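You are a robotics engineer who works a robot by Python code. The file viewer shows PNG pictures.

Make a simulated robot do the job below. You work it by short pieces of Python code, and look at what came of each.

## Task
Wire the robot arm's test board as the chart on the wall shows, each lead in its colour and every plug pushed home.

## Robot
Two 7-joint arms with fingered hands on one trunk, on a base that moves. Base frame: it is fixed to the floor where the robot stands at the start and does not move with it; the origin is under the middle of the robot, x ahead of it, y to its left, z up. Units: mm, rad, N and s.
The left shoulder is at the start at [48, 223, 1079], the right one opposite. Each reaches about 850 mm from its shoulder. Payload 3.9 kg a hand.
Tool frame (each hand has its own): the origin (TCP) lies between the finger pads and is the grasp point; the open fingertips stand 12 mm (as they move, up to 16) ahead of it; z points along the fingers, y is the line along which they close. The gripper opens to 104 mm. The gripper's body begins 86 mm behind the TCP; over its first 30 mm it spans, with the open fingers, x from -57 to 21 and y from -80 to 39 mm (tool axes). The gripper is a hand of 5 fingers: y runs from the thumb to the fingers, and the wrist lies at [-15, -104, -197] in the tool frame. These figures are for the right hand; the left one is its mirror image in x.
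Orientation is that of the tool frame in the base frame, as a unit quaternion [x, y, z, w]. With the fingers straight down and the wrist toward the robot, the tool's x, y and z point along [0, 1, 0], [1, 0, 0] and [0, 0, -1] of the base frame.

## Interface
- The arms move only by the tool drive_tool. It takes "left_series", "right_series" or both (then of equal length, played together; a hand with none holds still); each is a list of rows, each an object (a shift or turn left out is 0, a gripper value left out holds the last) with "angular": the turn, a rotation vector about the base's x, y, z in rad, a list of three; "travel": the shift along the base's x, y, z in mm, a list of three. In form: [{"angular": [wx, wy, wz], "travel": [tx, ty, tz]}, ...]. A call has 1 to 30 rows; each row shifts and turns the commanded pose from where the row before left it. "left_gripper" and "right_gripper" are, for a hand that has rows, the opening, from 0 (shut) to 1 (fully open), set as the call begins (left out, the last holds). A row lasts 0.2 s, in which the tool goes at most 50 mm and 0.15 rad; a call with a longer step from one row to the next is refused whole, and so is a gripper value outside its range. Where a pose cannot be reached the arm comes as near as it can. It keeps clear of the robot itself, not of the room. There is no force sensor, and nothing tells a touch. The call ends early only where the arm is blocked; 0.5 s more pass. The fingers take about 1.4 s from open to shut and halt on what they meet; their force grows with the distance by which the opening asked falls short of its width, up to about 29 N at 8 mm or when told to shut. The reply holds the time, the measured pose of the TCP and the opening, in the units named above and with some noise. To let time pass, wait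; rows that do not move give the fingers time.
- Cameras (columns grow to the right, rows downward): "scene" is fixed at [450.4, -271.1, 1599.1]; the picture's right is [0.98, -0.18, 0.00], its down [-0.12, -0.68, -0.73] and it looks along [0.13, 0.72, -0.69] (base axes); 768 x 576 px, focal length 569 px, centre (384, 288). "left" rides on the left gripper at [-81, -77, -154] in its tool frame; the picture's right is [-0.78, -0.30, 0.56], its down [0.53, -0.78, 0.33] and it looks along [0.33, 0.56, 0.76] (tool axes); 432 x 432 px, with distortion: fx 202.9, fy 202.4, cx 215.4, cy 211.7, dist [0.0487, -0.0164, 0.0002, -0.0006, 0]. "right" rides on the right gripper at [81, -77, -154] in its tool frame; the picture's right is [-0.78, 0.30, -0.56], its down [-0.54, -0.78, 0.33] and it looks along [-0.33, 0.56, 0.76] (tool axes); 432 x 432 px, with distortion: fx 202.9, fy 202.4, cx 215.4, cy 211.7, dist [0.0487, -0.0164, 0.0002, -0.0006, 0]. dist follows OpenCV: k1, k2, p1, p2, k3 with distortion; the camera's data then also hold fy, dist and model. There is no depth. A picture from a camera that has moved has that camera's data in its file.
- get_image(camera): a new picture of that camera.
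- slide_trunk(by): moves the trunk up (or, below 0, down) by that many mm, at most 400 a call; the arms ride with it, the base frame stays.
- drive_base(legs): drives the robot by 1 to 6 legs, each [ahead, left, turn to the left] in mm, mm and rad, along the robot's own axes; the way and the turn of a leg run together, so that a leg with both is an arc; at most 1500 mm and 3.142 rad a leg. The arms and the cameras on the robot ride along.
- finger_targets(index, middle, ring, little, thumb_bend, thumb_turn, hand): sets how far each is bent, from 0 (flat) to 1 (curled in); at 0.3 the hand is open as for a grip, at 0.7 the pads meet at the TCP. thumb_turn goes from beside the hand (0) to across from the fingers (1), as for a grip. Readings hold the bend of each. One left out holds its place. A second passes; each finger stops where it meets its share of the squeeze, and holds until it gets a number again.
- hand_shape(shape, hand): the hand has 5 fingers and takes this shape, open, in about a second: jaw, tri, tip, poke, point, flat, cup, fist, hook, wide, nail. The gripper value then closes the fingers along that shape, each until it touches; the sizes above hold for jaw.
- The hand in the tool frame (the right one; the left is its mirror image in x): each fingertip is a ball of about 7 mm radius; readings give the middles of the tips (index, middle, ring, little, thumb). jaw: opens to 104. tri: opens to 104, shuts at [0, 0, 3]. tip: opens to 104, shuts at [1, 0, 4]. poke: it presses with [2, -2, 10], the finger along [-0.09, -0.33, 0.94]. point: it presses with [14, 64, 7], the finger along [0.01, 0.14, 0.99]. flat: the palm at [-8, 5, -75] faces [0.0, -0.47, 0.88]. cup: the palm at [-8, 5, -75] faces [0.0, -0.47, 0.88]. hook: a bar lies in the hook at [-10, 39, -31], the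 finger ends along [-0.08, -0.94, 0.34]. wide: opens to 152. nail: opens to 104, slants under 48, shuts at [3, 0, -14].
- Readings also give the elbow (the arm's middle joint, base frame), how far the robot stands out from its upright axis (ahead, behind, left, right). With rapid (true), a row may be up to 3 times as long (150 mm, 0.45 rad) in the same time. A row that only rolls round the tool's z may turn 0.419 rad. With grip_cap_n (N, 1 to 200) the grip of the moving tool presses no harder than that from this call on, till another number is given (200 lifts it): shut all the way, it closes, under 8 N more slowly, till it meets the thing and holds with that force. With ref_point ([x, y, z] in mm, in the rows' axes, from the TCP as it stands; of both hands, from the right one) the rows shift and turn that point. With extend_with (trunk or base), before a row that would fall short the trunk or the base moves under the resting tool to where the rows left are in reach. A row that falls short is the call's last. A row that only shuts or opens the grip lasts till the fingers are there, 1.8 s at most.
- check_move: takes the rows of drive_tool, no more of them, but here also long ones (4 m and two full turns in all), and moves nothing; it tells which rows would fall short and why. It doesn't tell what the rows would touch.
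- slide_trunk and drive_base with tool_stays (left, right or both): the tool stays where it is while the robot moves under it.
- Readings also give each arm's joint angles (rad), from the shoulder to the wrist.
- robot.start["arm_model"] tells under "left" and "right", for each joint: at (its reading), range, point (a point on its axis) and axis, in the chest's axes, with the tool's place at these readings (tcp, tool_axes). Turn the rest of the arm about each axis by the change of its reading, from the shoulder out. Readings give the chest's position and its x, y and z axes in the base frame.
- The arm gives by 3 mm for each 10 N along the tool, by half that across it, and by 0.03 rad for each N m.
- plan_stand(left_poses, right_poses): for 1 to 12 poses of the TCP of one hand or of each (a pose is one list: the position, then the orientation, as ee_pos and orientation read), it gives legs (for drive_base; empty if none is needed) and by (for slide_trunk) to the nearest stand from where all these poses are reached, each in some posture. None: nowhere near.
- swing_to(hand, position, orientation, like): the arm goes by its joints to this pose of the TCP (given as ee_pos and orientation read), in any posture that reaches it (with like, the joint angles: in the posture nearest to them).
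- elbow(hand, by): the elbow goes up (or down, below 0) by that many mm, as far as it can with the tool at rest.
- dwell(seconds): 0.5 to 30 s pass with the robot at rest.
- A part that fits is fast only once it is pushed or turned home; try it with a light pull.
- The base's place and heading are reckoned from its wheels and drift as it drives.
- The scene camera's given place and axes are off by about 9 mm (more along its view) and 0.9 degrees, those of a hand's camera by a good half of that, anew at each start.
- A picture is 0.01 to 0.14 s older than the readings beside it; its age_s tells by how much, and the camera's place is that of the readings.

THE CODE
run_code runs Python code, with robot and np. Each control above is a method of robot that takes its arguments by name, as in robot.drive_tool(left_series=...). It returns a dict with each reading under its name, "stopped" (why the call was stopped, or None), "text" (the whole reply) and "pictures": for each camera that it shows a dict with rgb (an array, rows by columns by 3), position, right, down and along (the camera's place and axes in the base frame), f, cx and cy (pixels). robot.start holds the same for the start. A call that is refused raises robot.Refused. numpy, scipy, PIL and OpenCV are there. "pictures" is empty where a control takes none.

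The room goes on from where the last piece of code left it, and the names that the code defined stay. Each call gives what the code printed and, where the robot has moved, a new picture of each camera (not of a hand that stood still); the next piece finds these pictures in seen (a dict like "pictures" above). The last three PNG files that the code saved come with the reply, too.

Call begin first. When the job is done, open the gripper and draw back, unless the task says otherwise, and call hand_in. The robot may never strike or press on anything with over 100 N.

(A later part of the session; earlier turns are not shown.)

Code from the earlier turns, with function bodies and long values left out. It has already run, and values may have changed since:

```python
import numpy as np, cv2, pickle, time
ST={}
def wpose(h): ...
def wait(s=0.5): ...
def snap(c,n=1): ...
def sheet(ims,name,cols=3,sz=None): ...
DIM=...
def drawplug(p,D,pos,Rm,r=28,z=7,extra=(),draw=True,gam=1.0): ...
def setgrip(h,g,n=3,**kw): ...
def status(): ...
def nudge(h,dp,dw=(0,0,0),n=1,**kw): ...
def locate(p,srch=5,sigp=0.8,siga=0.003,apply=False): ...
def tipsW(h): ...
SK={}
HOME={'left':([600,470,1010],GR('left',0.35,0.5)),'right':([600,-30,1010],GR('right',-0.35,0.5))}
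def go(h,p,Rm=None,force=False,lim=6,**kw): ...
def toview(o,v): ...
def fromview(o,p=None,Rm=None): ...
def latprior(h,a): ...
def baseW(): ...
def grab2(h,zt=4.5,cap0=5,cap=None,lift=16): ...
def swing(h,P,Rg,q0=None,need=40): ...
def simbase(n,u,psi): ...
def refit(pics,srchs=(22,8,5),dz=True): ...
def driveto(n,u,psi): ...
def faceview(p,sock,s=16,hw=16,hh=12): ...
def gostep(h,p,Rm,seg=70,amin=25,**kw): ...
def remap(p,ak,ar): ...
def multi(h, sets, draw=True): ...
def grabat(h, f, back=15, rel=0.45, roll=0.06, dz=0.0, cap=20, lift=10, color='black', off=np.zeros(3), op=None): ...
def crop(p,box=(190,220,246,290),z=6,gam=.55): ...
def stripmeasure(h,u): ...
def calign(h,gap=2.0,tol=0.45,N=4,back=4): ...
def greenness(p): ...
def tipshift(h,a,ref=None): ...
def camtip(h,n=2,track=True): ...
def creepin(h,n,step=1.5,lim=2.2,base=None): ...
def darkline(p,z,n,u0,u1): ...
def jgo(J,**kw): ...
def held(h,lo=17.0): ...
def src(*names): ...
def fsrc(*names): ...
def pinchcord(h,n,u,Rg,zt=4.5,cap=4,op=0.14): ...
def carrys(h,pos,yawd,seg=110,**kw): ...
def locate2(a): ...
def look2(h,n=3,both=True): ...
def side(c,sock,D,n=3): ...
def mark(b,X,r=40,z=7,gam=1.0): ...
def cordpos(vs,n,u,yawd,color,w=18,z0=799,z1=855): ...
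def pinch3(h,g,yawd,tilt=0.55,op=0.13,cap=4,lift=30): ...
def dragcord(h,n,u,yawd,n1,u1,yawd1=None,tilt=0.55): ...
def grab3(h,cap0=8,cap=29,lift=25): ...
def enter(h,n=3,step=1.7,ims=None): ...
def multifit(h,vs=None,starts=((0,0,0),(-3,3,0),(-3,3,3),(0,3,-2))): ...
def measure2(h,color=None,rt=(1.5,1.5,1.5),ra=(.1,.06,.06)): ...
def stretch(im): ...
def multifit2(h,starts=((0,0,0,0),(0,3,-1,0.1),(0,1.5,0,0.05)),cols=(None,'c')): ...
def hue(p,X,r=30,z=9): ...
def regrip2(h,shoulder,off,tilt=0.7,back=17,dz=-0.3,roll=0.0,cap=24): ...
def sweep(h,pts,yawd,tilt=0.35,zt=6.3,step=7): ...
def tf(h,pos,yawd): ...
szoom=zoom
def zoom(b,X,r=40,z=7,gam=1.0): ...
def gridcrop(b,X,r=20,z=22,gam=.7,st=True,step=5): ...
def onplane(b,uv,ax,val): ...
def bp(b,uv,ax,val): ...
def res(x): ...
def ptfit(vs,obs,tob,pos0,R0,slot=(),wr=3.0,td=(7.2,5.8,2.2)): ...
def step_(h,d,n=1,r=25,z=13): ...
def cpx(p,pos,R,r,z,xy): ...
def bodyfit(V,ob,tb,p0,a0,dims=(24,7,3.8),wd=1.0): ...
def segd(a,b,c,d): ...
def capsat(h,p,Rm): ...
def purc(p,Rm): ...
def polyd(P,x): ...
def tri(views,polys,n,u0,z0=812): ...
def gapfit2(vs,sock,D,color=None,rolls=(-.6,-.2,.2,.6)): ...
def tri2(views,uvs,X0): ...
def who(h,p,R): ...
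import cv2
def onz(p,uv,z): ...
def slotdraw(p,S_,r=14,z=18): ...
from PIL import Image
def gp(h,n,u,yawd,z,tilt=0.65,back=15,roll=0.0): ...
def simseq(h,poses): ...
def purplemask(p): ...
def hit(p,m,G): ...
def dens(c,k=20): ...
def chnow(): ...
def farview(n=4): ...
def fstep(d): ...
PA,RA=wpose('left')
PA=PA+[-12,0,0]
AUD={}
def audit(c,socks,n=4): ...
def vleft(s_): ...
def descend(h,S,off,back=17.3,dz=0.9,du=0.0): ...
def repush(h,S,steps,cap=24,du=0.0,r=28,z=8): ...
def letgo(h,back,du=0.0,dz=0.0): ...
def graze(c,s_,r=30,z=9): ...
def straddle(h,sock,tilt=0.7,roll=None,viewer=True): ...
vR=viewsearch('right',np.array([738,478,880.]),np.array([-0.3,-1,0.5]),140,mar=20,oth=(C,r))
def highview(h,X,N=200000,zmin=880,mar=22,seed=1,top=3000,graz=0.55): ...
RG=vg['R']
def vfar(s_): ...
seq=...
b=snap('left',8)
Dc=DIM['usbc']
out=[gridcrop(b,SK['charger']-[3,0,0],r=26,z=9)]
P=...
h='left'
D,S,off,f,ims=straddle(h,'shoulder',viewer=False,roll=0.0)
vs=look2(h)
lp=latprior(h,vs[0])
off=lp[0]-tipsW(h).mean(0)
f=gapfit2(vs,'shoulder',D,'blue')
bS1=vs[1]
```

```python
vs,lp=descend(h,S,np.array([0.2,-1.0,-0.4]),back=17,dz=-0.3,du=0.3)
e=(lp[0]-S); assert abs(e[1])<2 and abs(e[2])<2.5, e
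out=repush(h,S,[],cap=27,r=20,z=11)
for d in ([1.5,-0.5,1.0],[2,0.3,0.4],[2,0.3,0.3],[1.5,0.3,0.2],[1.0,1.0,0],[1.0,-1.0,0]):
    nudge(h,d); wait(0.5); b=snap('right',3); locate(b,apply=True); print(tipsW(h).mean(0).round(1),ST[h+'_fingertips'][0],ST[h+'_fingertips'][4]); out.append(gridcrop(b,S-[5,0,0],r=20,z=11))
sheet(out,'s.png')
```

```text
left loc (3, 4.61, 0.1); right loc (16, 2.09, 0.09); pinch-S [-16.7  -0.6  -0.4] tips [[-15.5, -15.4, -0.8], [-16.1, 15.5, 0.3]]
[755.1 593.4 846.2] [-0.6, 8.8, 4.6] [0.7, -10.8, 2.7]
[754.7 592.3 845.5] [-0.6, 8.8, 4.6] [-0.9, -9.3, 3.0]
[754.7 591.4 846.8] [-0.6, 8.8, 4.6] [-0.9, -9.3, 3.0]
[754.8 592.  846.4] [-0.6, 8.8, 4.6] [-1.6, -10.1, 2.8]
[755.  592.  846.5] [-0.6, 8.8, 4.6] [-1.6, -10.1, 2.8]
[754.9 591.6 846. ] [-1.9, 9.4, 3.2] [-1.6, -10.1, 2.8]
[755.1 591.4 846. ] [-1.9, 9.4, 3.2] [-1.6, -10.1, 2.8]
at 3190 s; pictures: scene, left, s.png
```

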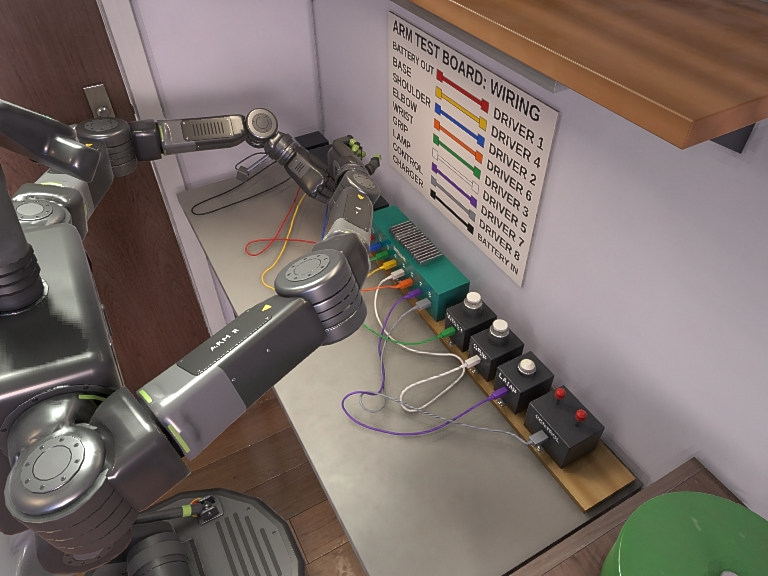

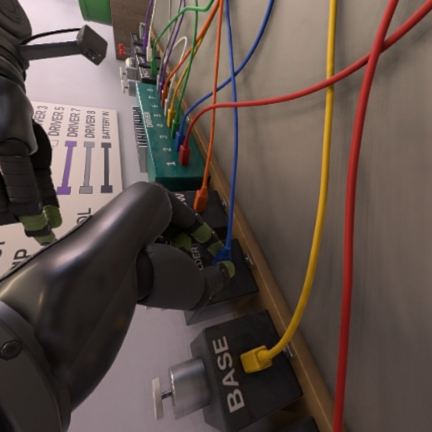

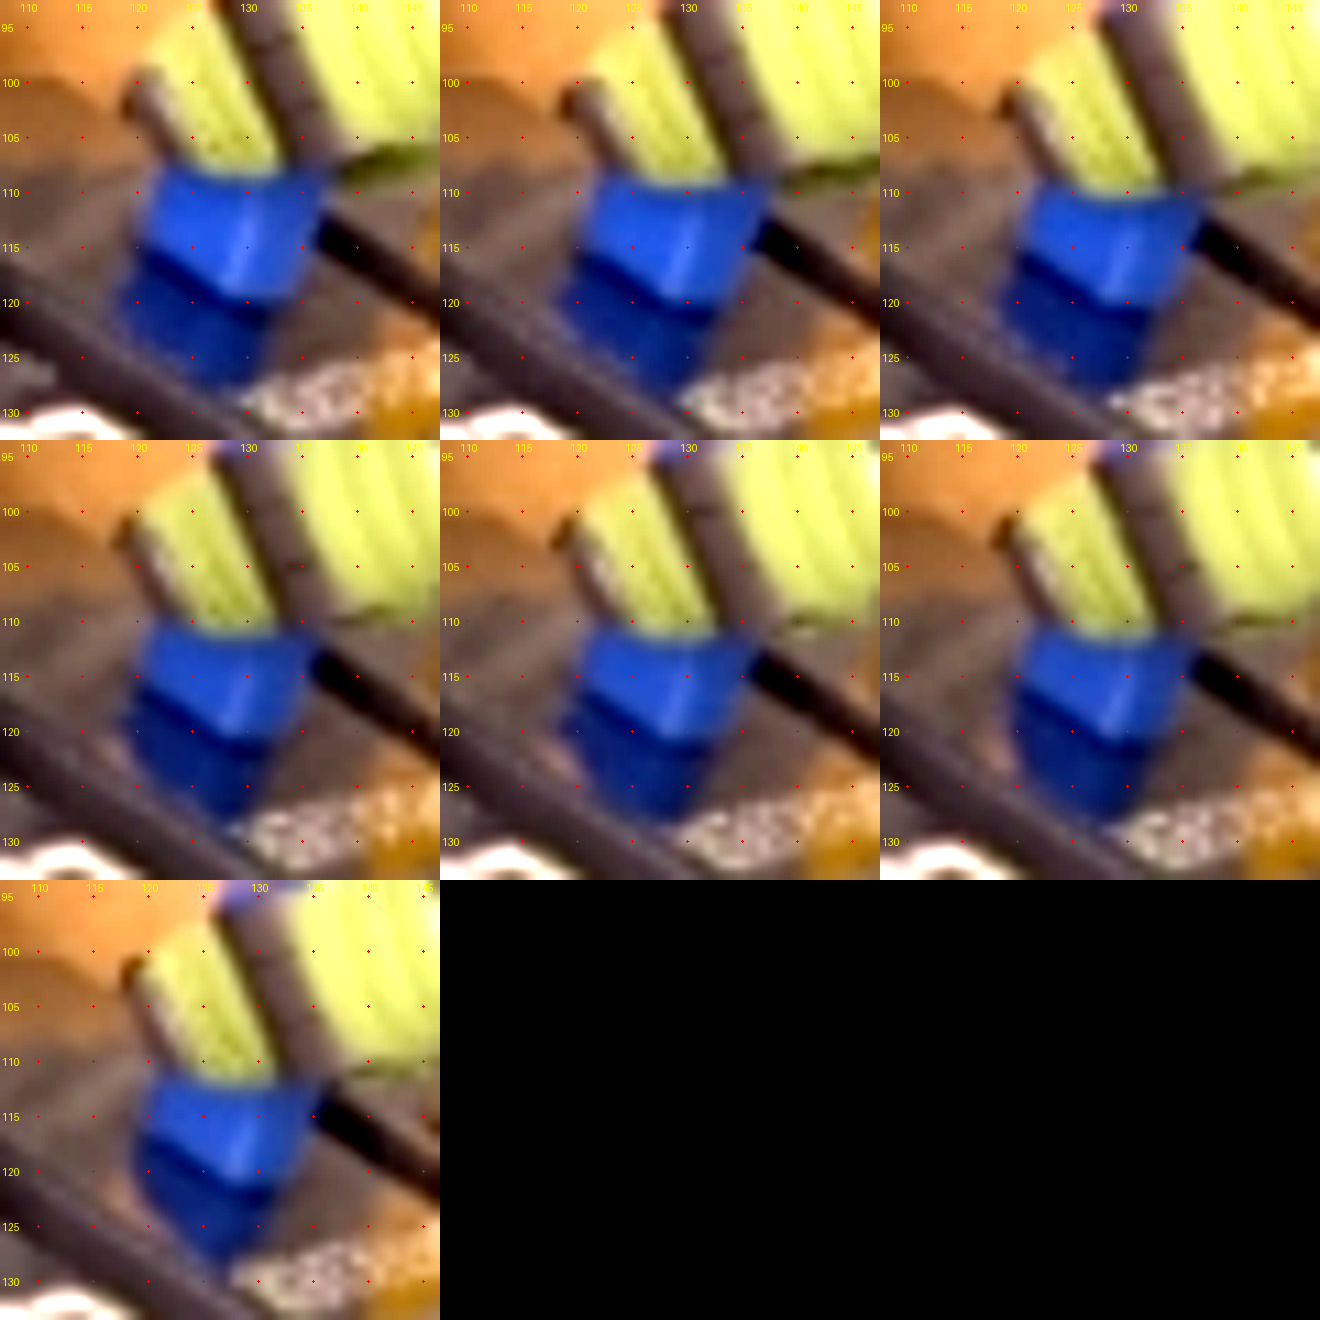

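```python
letgo(h,7.5,du=-0.4,dz=-1.4); vs=look2(h); gapfit2(vs,'shoulder',D,'blue')
sheet([gridcrop(vs[1],S-[5,0,0],r=21,z=15),gridcrop(bS1,S-[5,0,0],r=21,z=15)],'s.png')
fromview('right'); p,Rm=wpose('left'); go('left',p+[-40,0,75],Rm)
go('left',[PA[0],565,PA[2]],RA); out=audit('left',['shoulder']); go('left',[PA[0],640,PA[2]],RA); out+=audit('left',['base']); go('left',[PA[0],702,PA[2]],RA); out+=audit('left',['batout']); sheet(out,'g.png'); status()
```

```text
left loc (4, 3.9, 0.06); right loc (16, 1.82, 0.09); shoulder gap 0.6 [2.6 0.7 3.3] 0.545
loc (16, 0.05)
shoulder gap 1.0 [-0.2 -3.1  5.5] 0.693
loc (11, 0.06)
base gap 0.4 [ 1.  -2.1 -0.7] 0.758
loc (16, 0.04)
batout gap 0.2 [ 0.5 -1.6 11.2] 0.657
left [829.3 702.9 993.3] q [ 1.33  1.07 -0.86  0.83  2.35 -1.1  -2.9 ] elb [ 366.  686. 1029.] w 16.2 clr hand 50 arm 91
right [ 600.8  -29.8 1008.9] q [ 1.78  1.25 -1.25  2.24  1.54 -1.13 -0.32] elb [ 328. -340. 1100.] w 21.7 clr hand 178 arm 215
at 3206 s; pictures: scene, right, left, s.png, g.png
```

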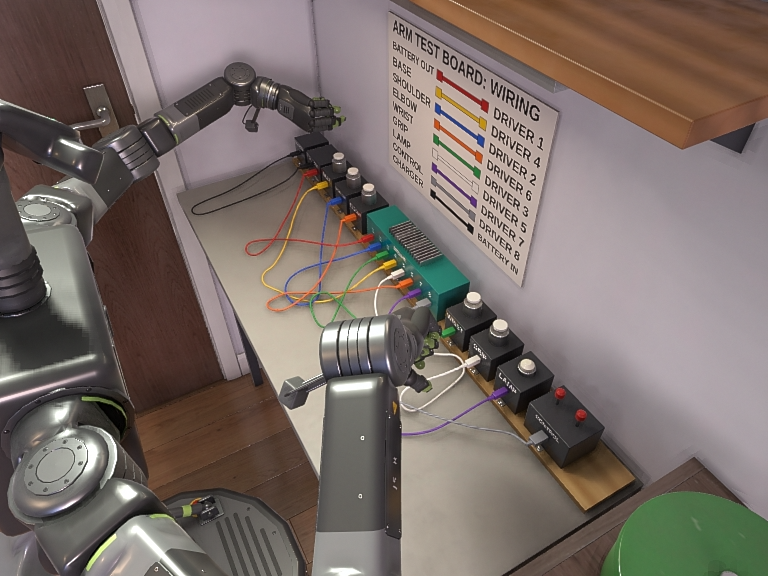

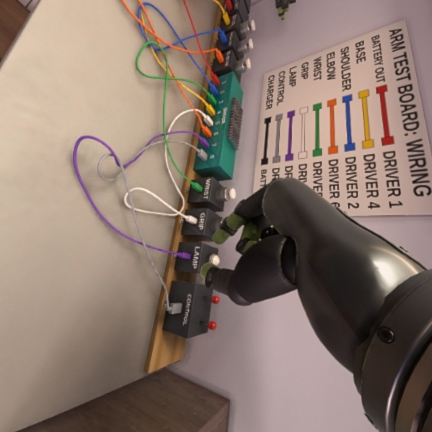

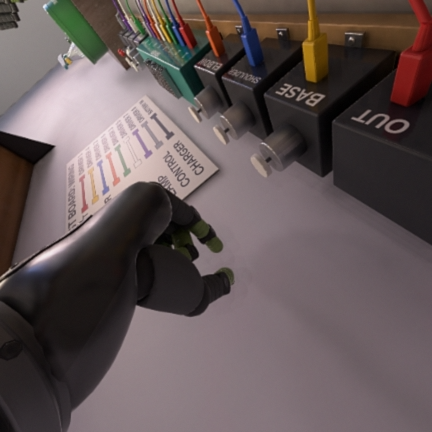

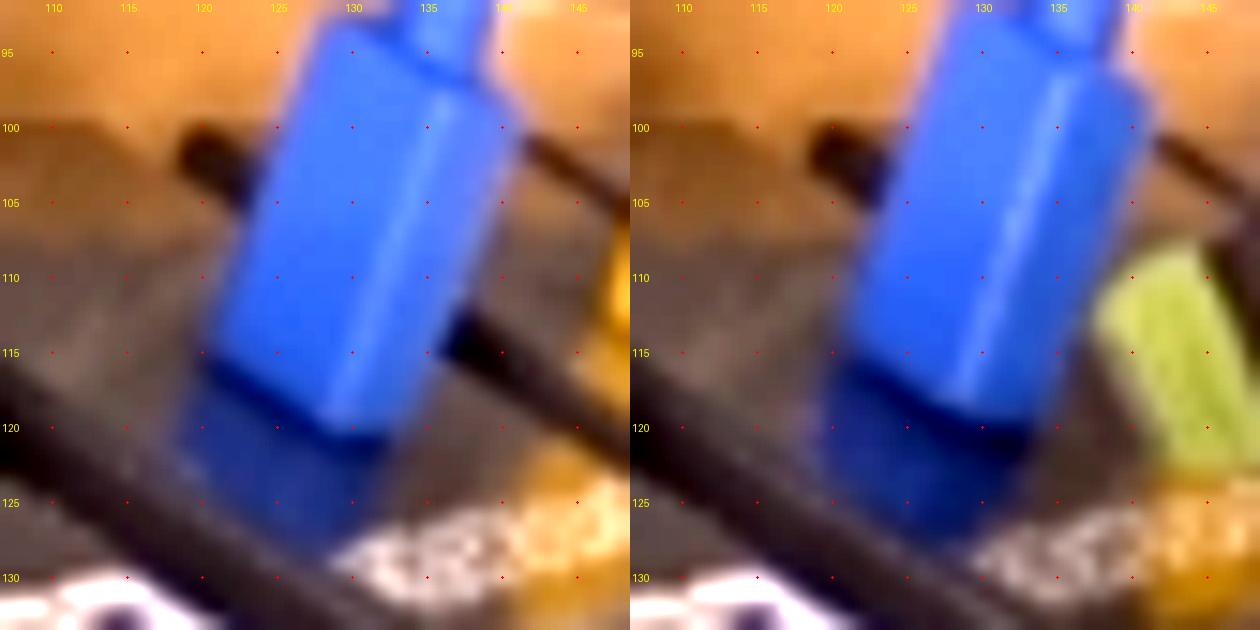

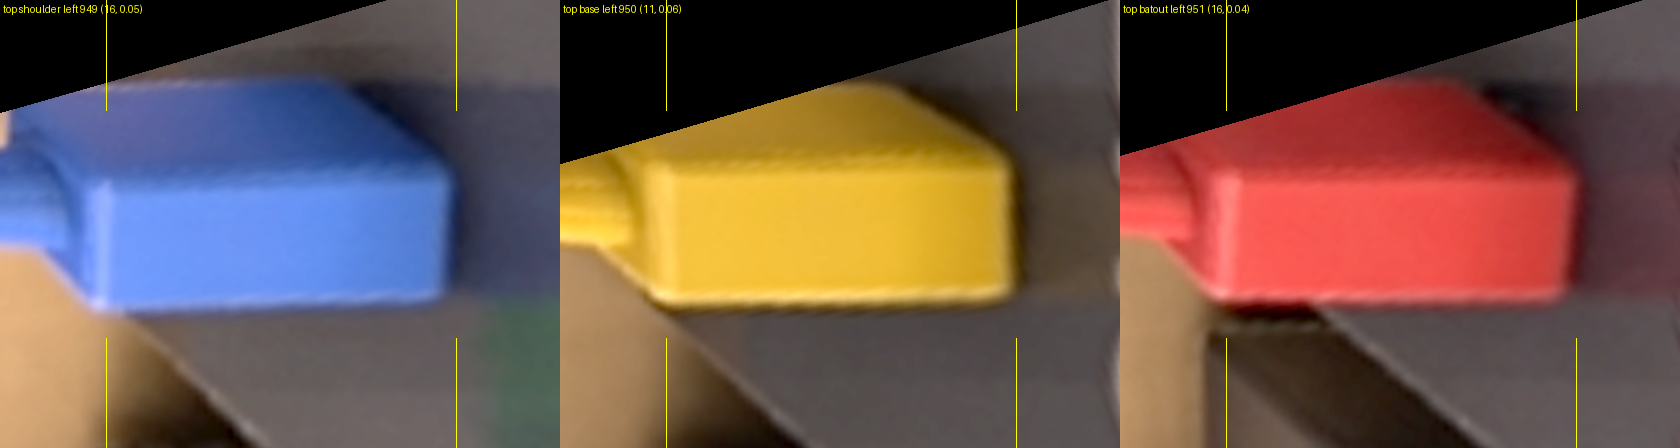

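```python
p,Rm=wpose('left'); go('left',p+[-90,-100,25],Rm); gostep('left',np.array([640,560,1030.]),HOME['left'][1]); gostep('left',np.array([570,470,1040.]),HOME['left'][1])
gostep('right',np.array([570,-60,1040.]),HOME['right'][1])
setgrip('left',1.0,8); setgrip('right',1.0,8); wait(3); status()
a=snap('left',3); b=snap('right',3)
Image.fromarray(np.hstack([cv2.resize(np.rot90(np.clip(x['rgb'],0,255).astype(np.uint8),k),None,fx=2.2,fy=2.2,interpolation=cv2.INTER_CUBIC) for x,k in ((a,-1),(b,1))])).save('v.png')
szoom((170,0,660,520),2,name='z.png')
```

```text
left clear [49, 49, 51, 52, 56]
left clear [54, 55]
right clear [186]
left [ 570.4  471.5 1040.7] q [ 1.44  1.4  -0.74  2.21  1.74 -1.26 -0.55] elb [ 271.  730. 1078.] w 95.1 clr hand 184 arm 55
right [ 570.   -58.8 1039.2] q [ 1.84  1.36 -1.18  2.27  1.69 -1.19 -0.39] elb [ 294. -353. 1101.] w 90.6 clr hand 186 arm 247
at 3234 s; pictures: scene, right, left, v.png, z.png
```

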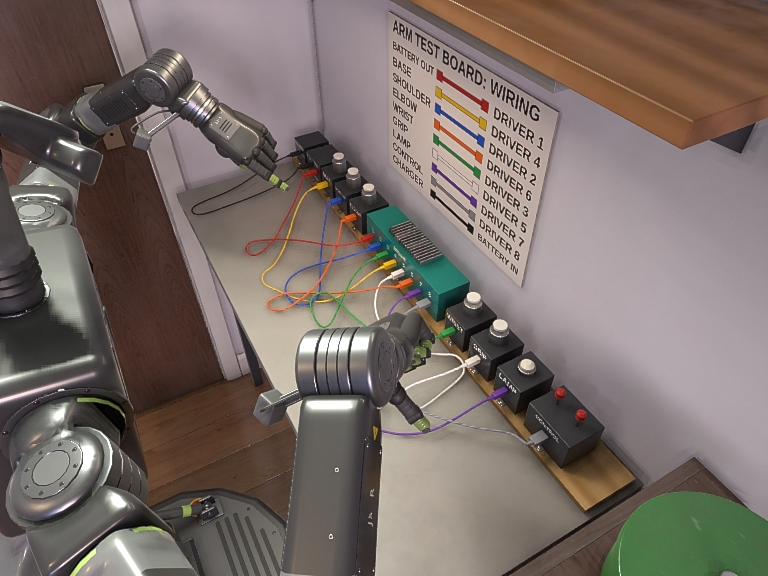

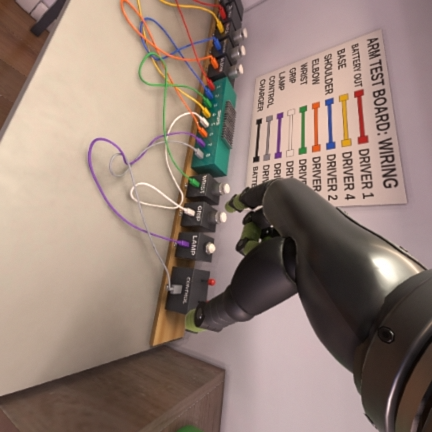

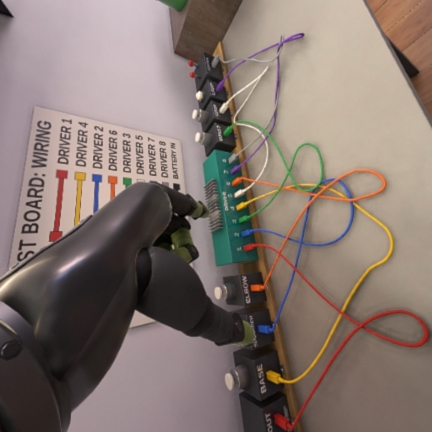

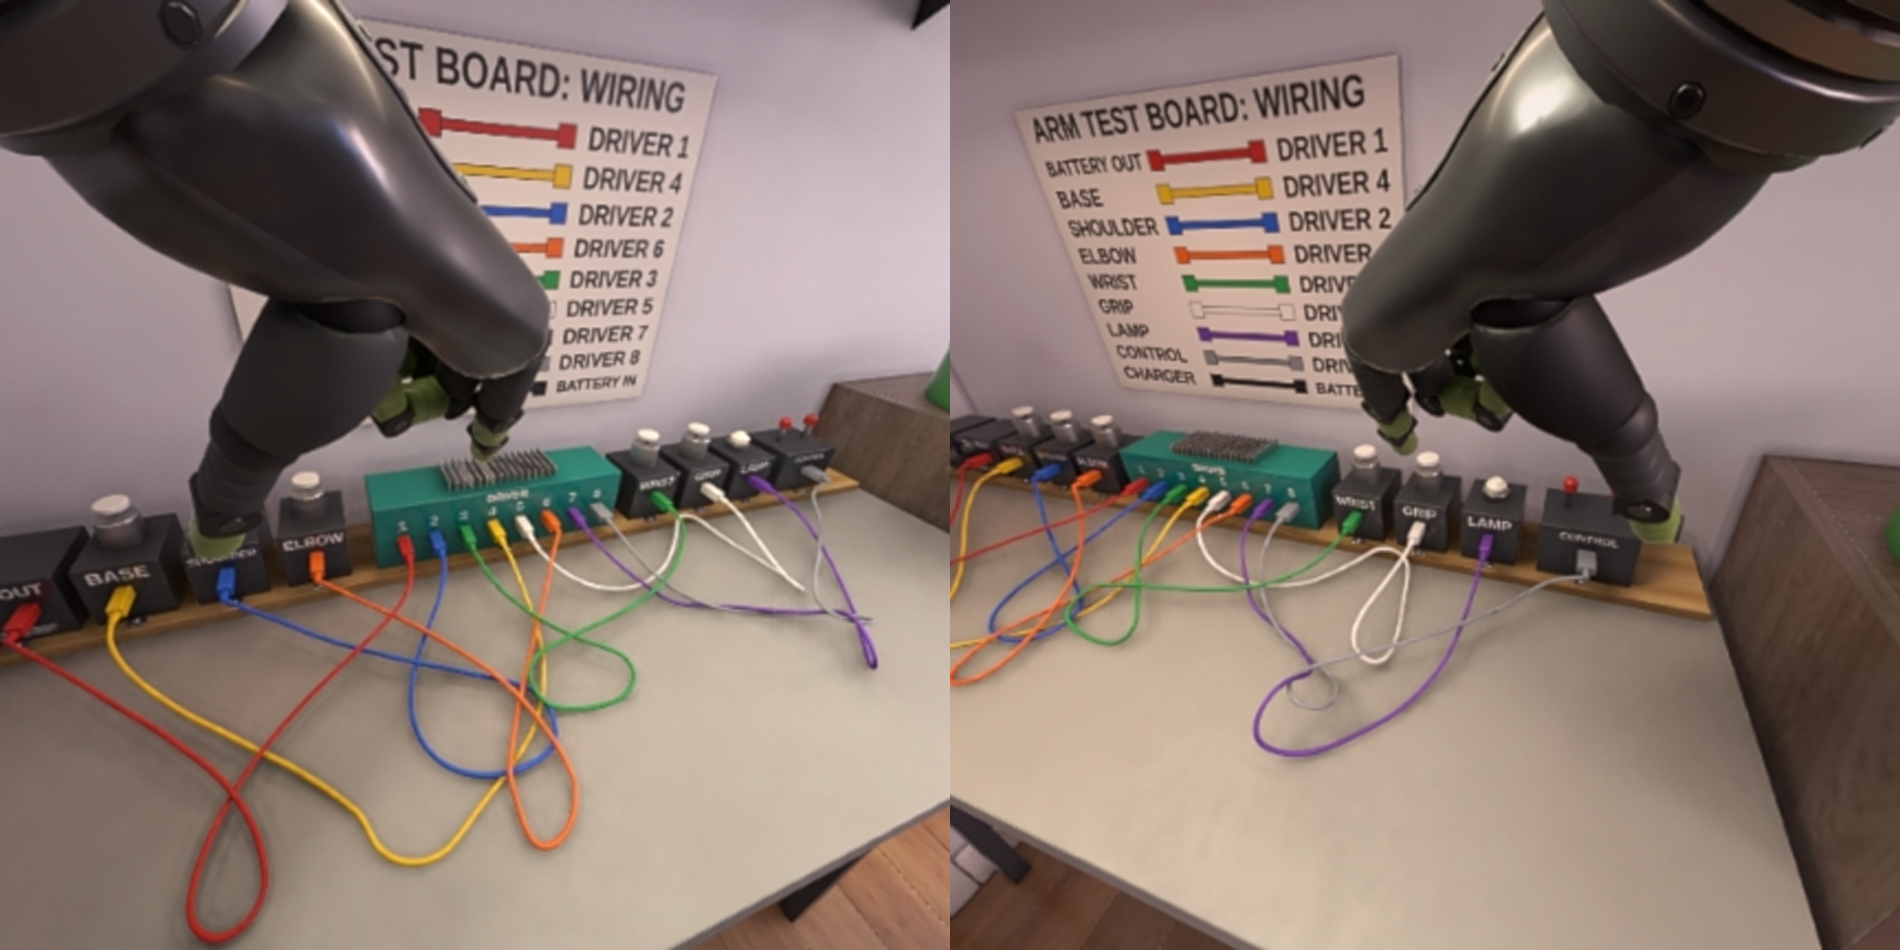

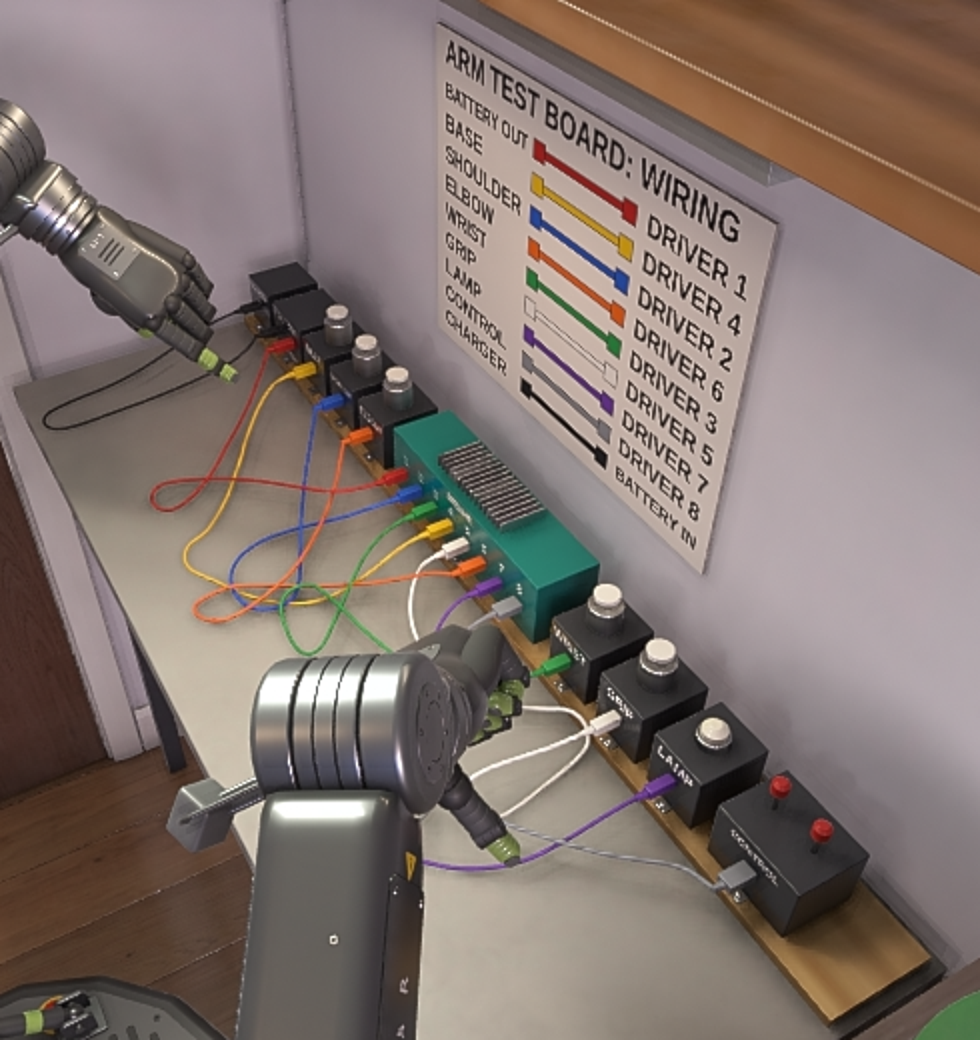

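Request:
hand_in()

```text
Handed in.
```

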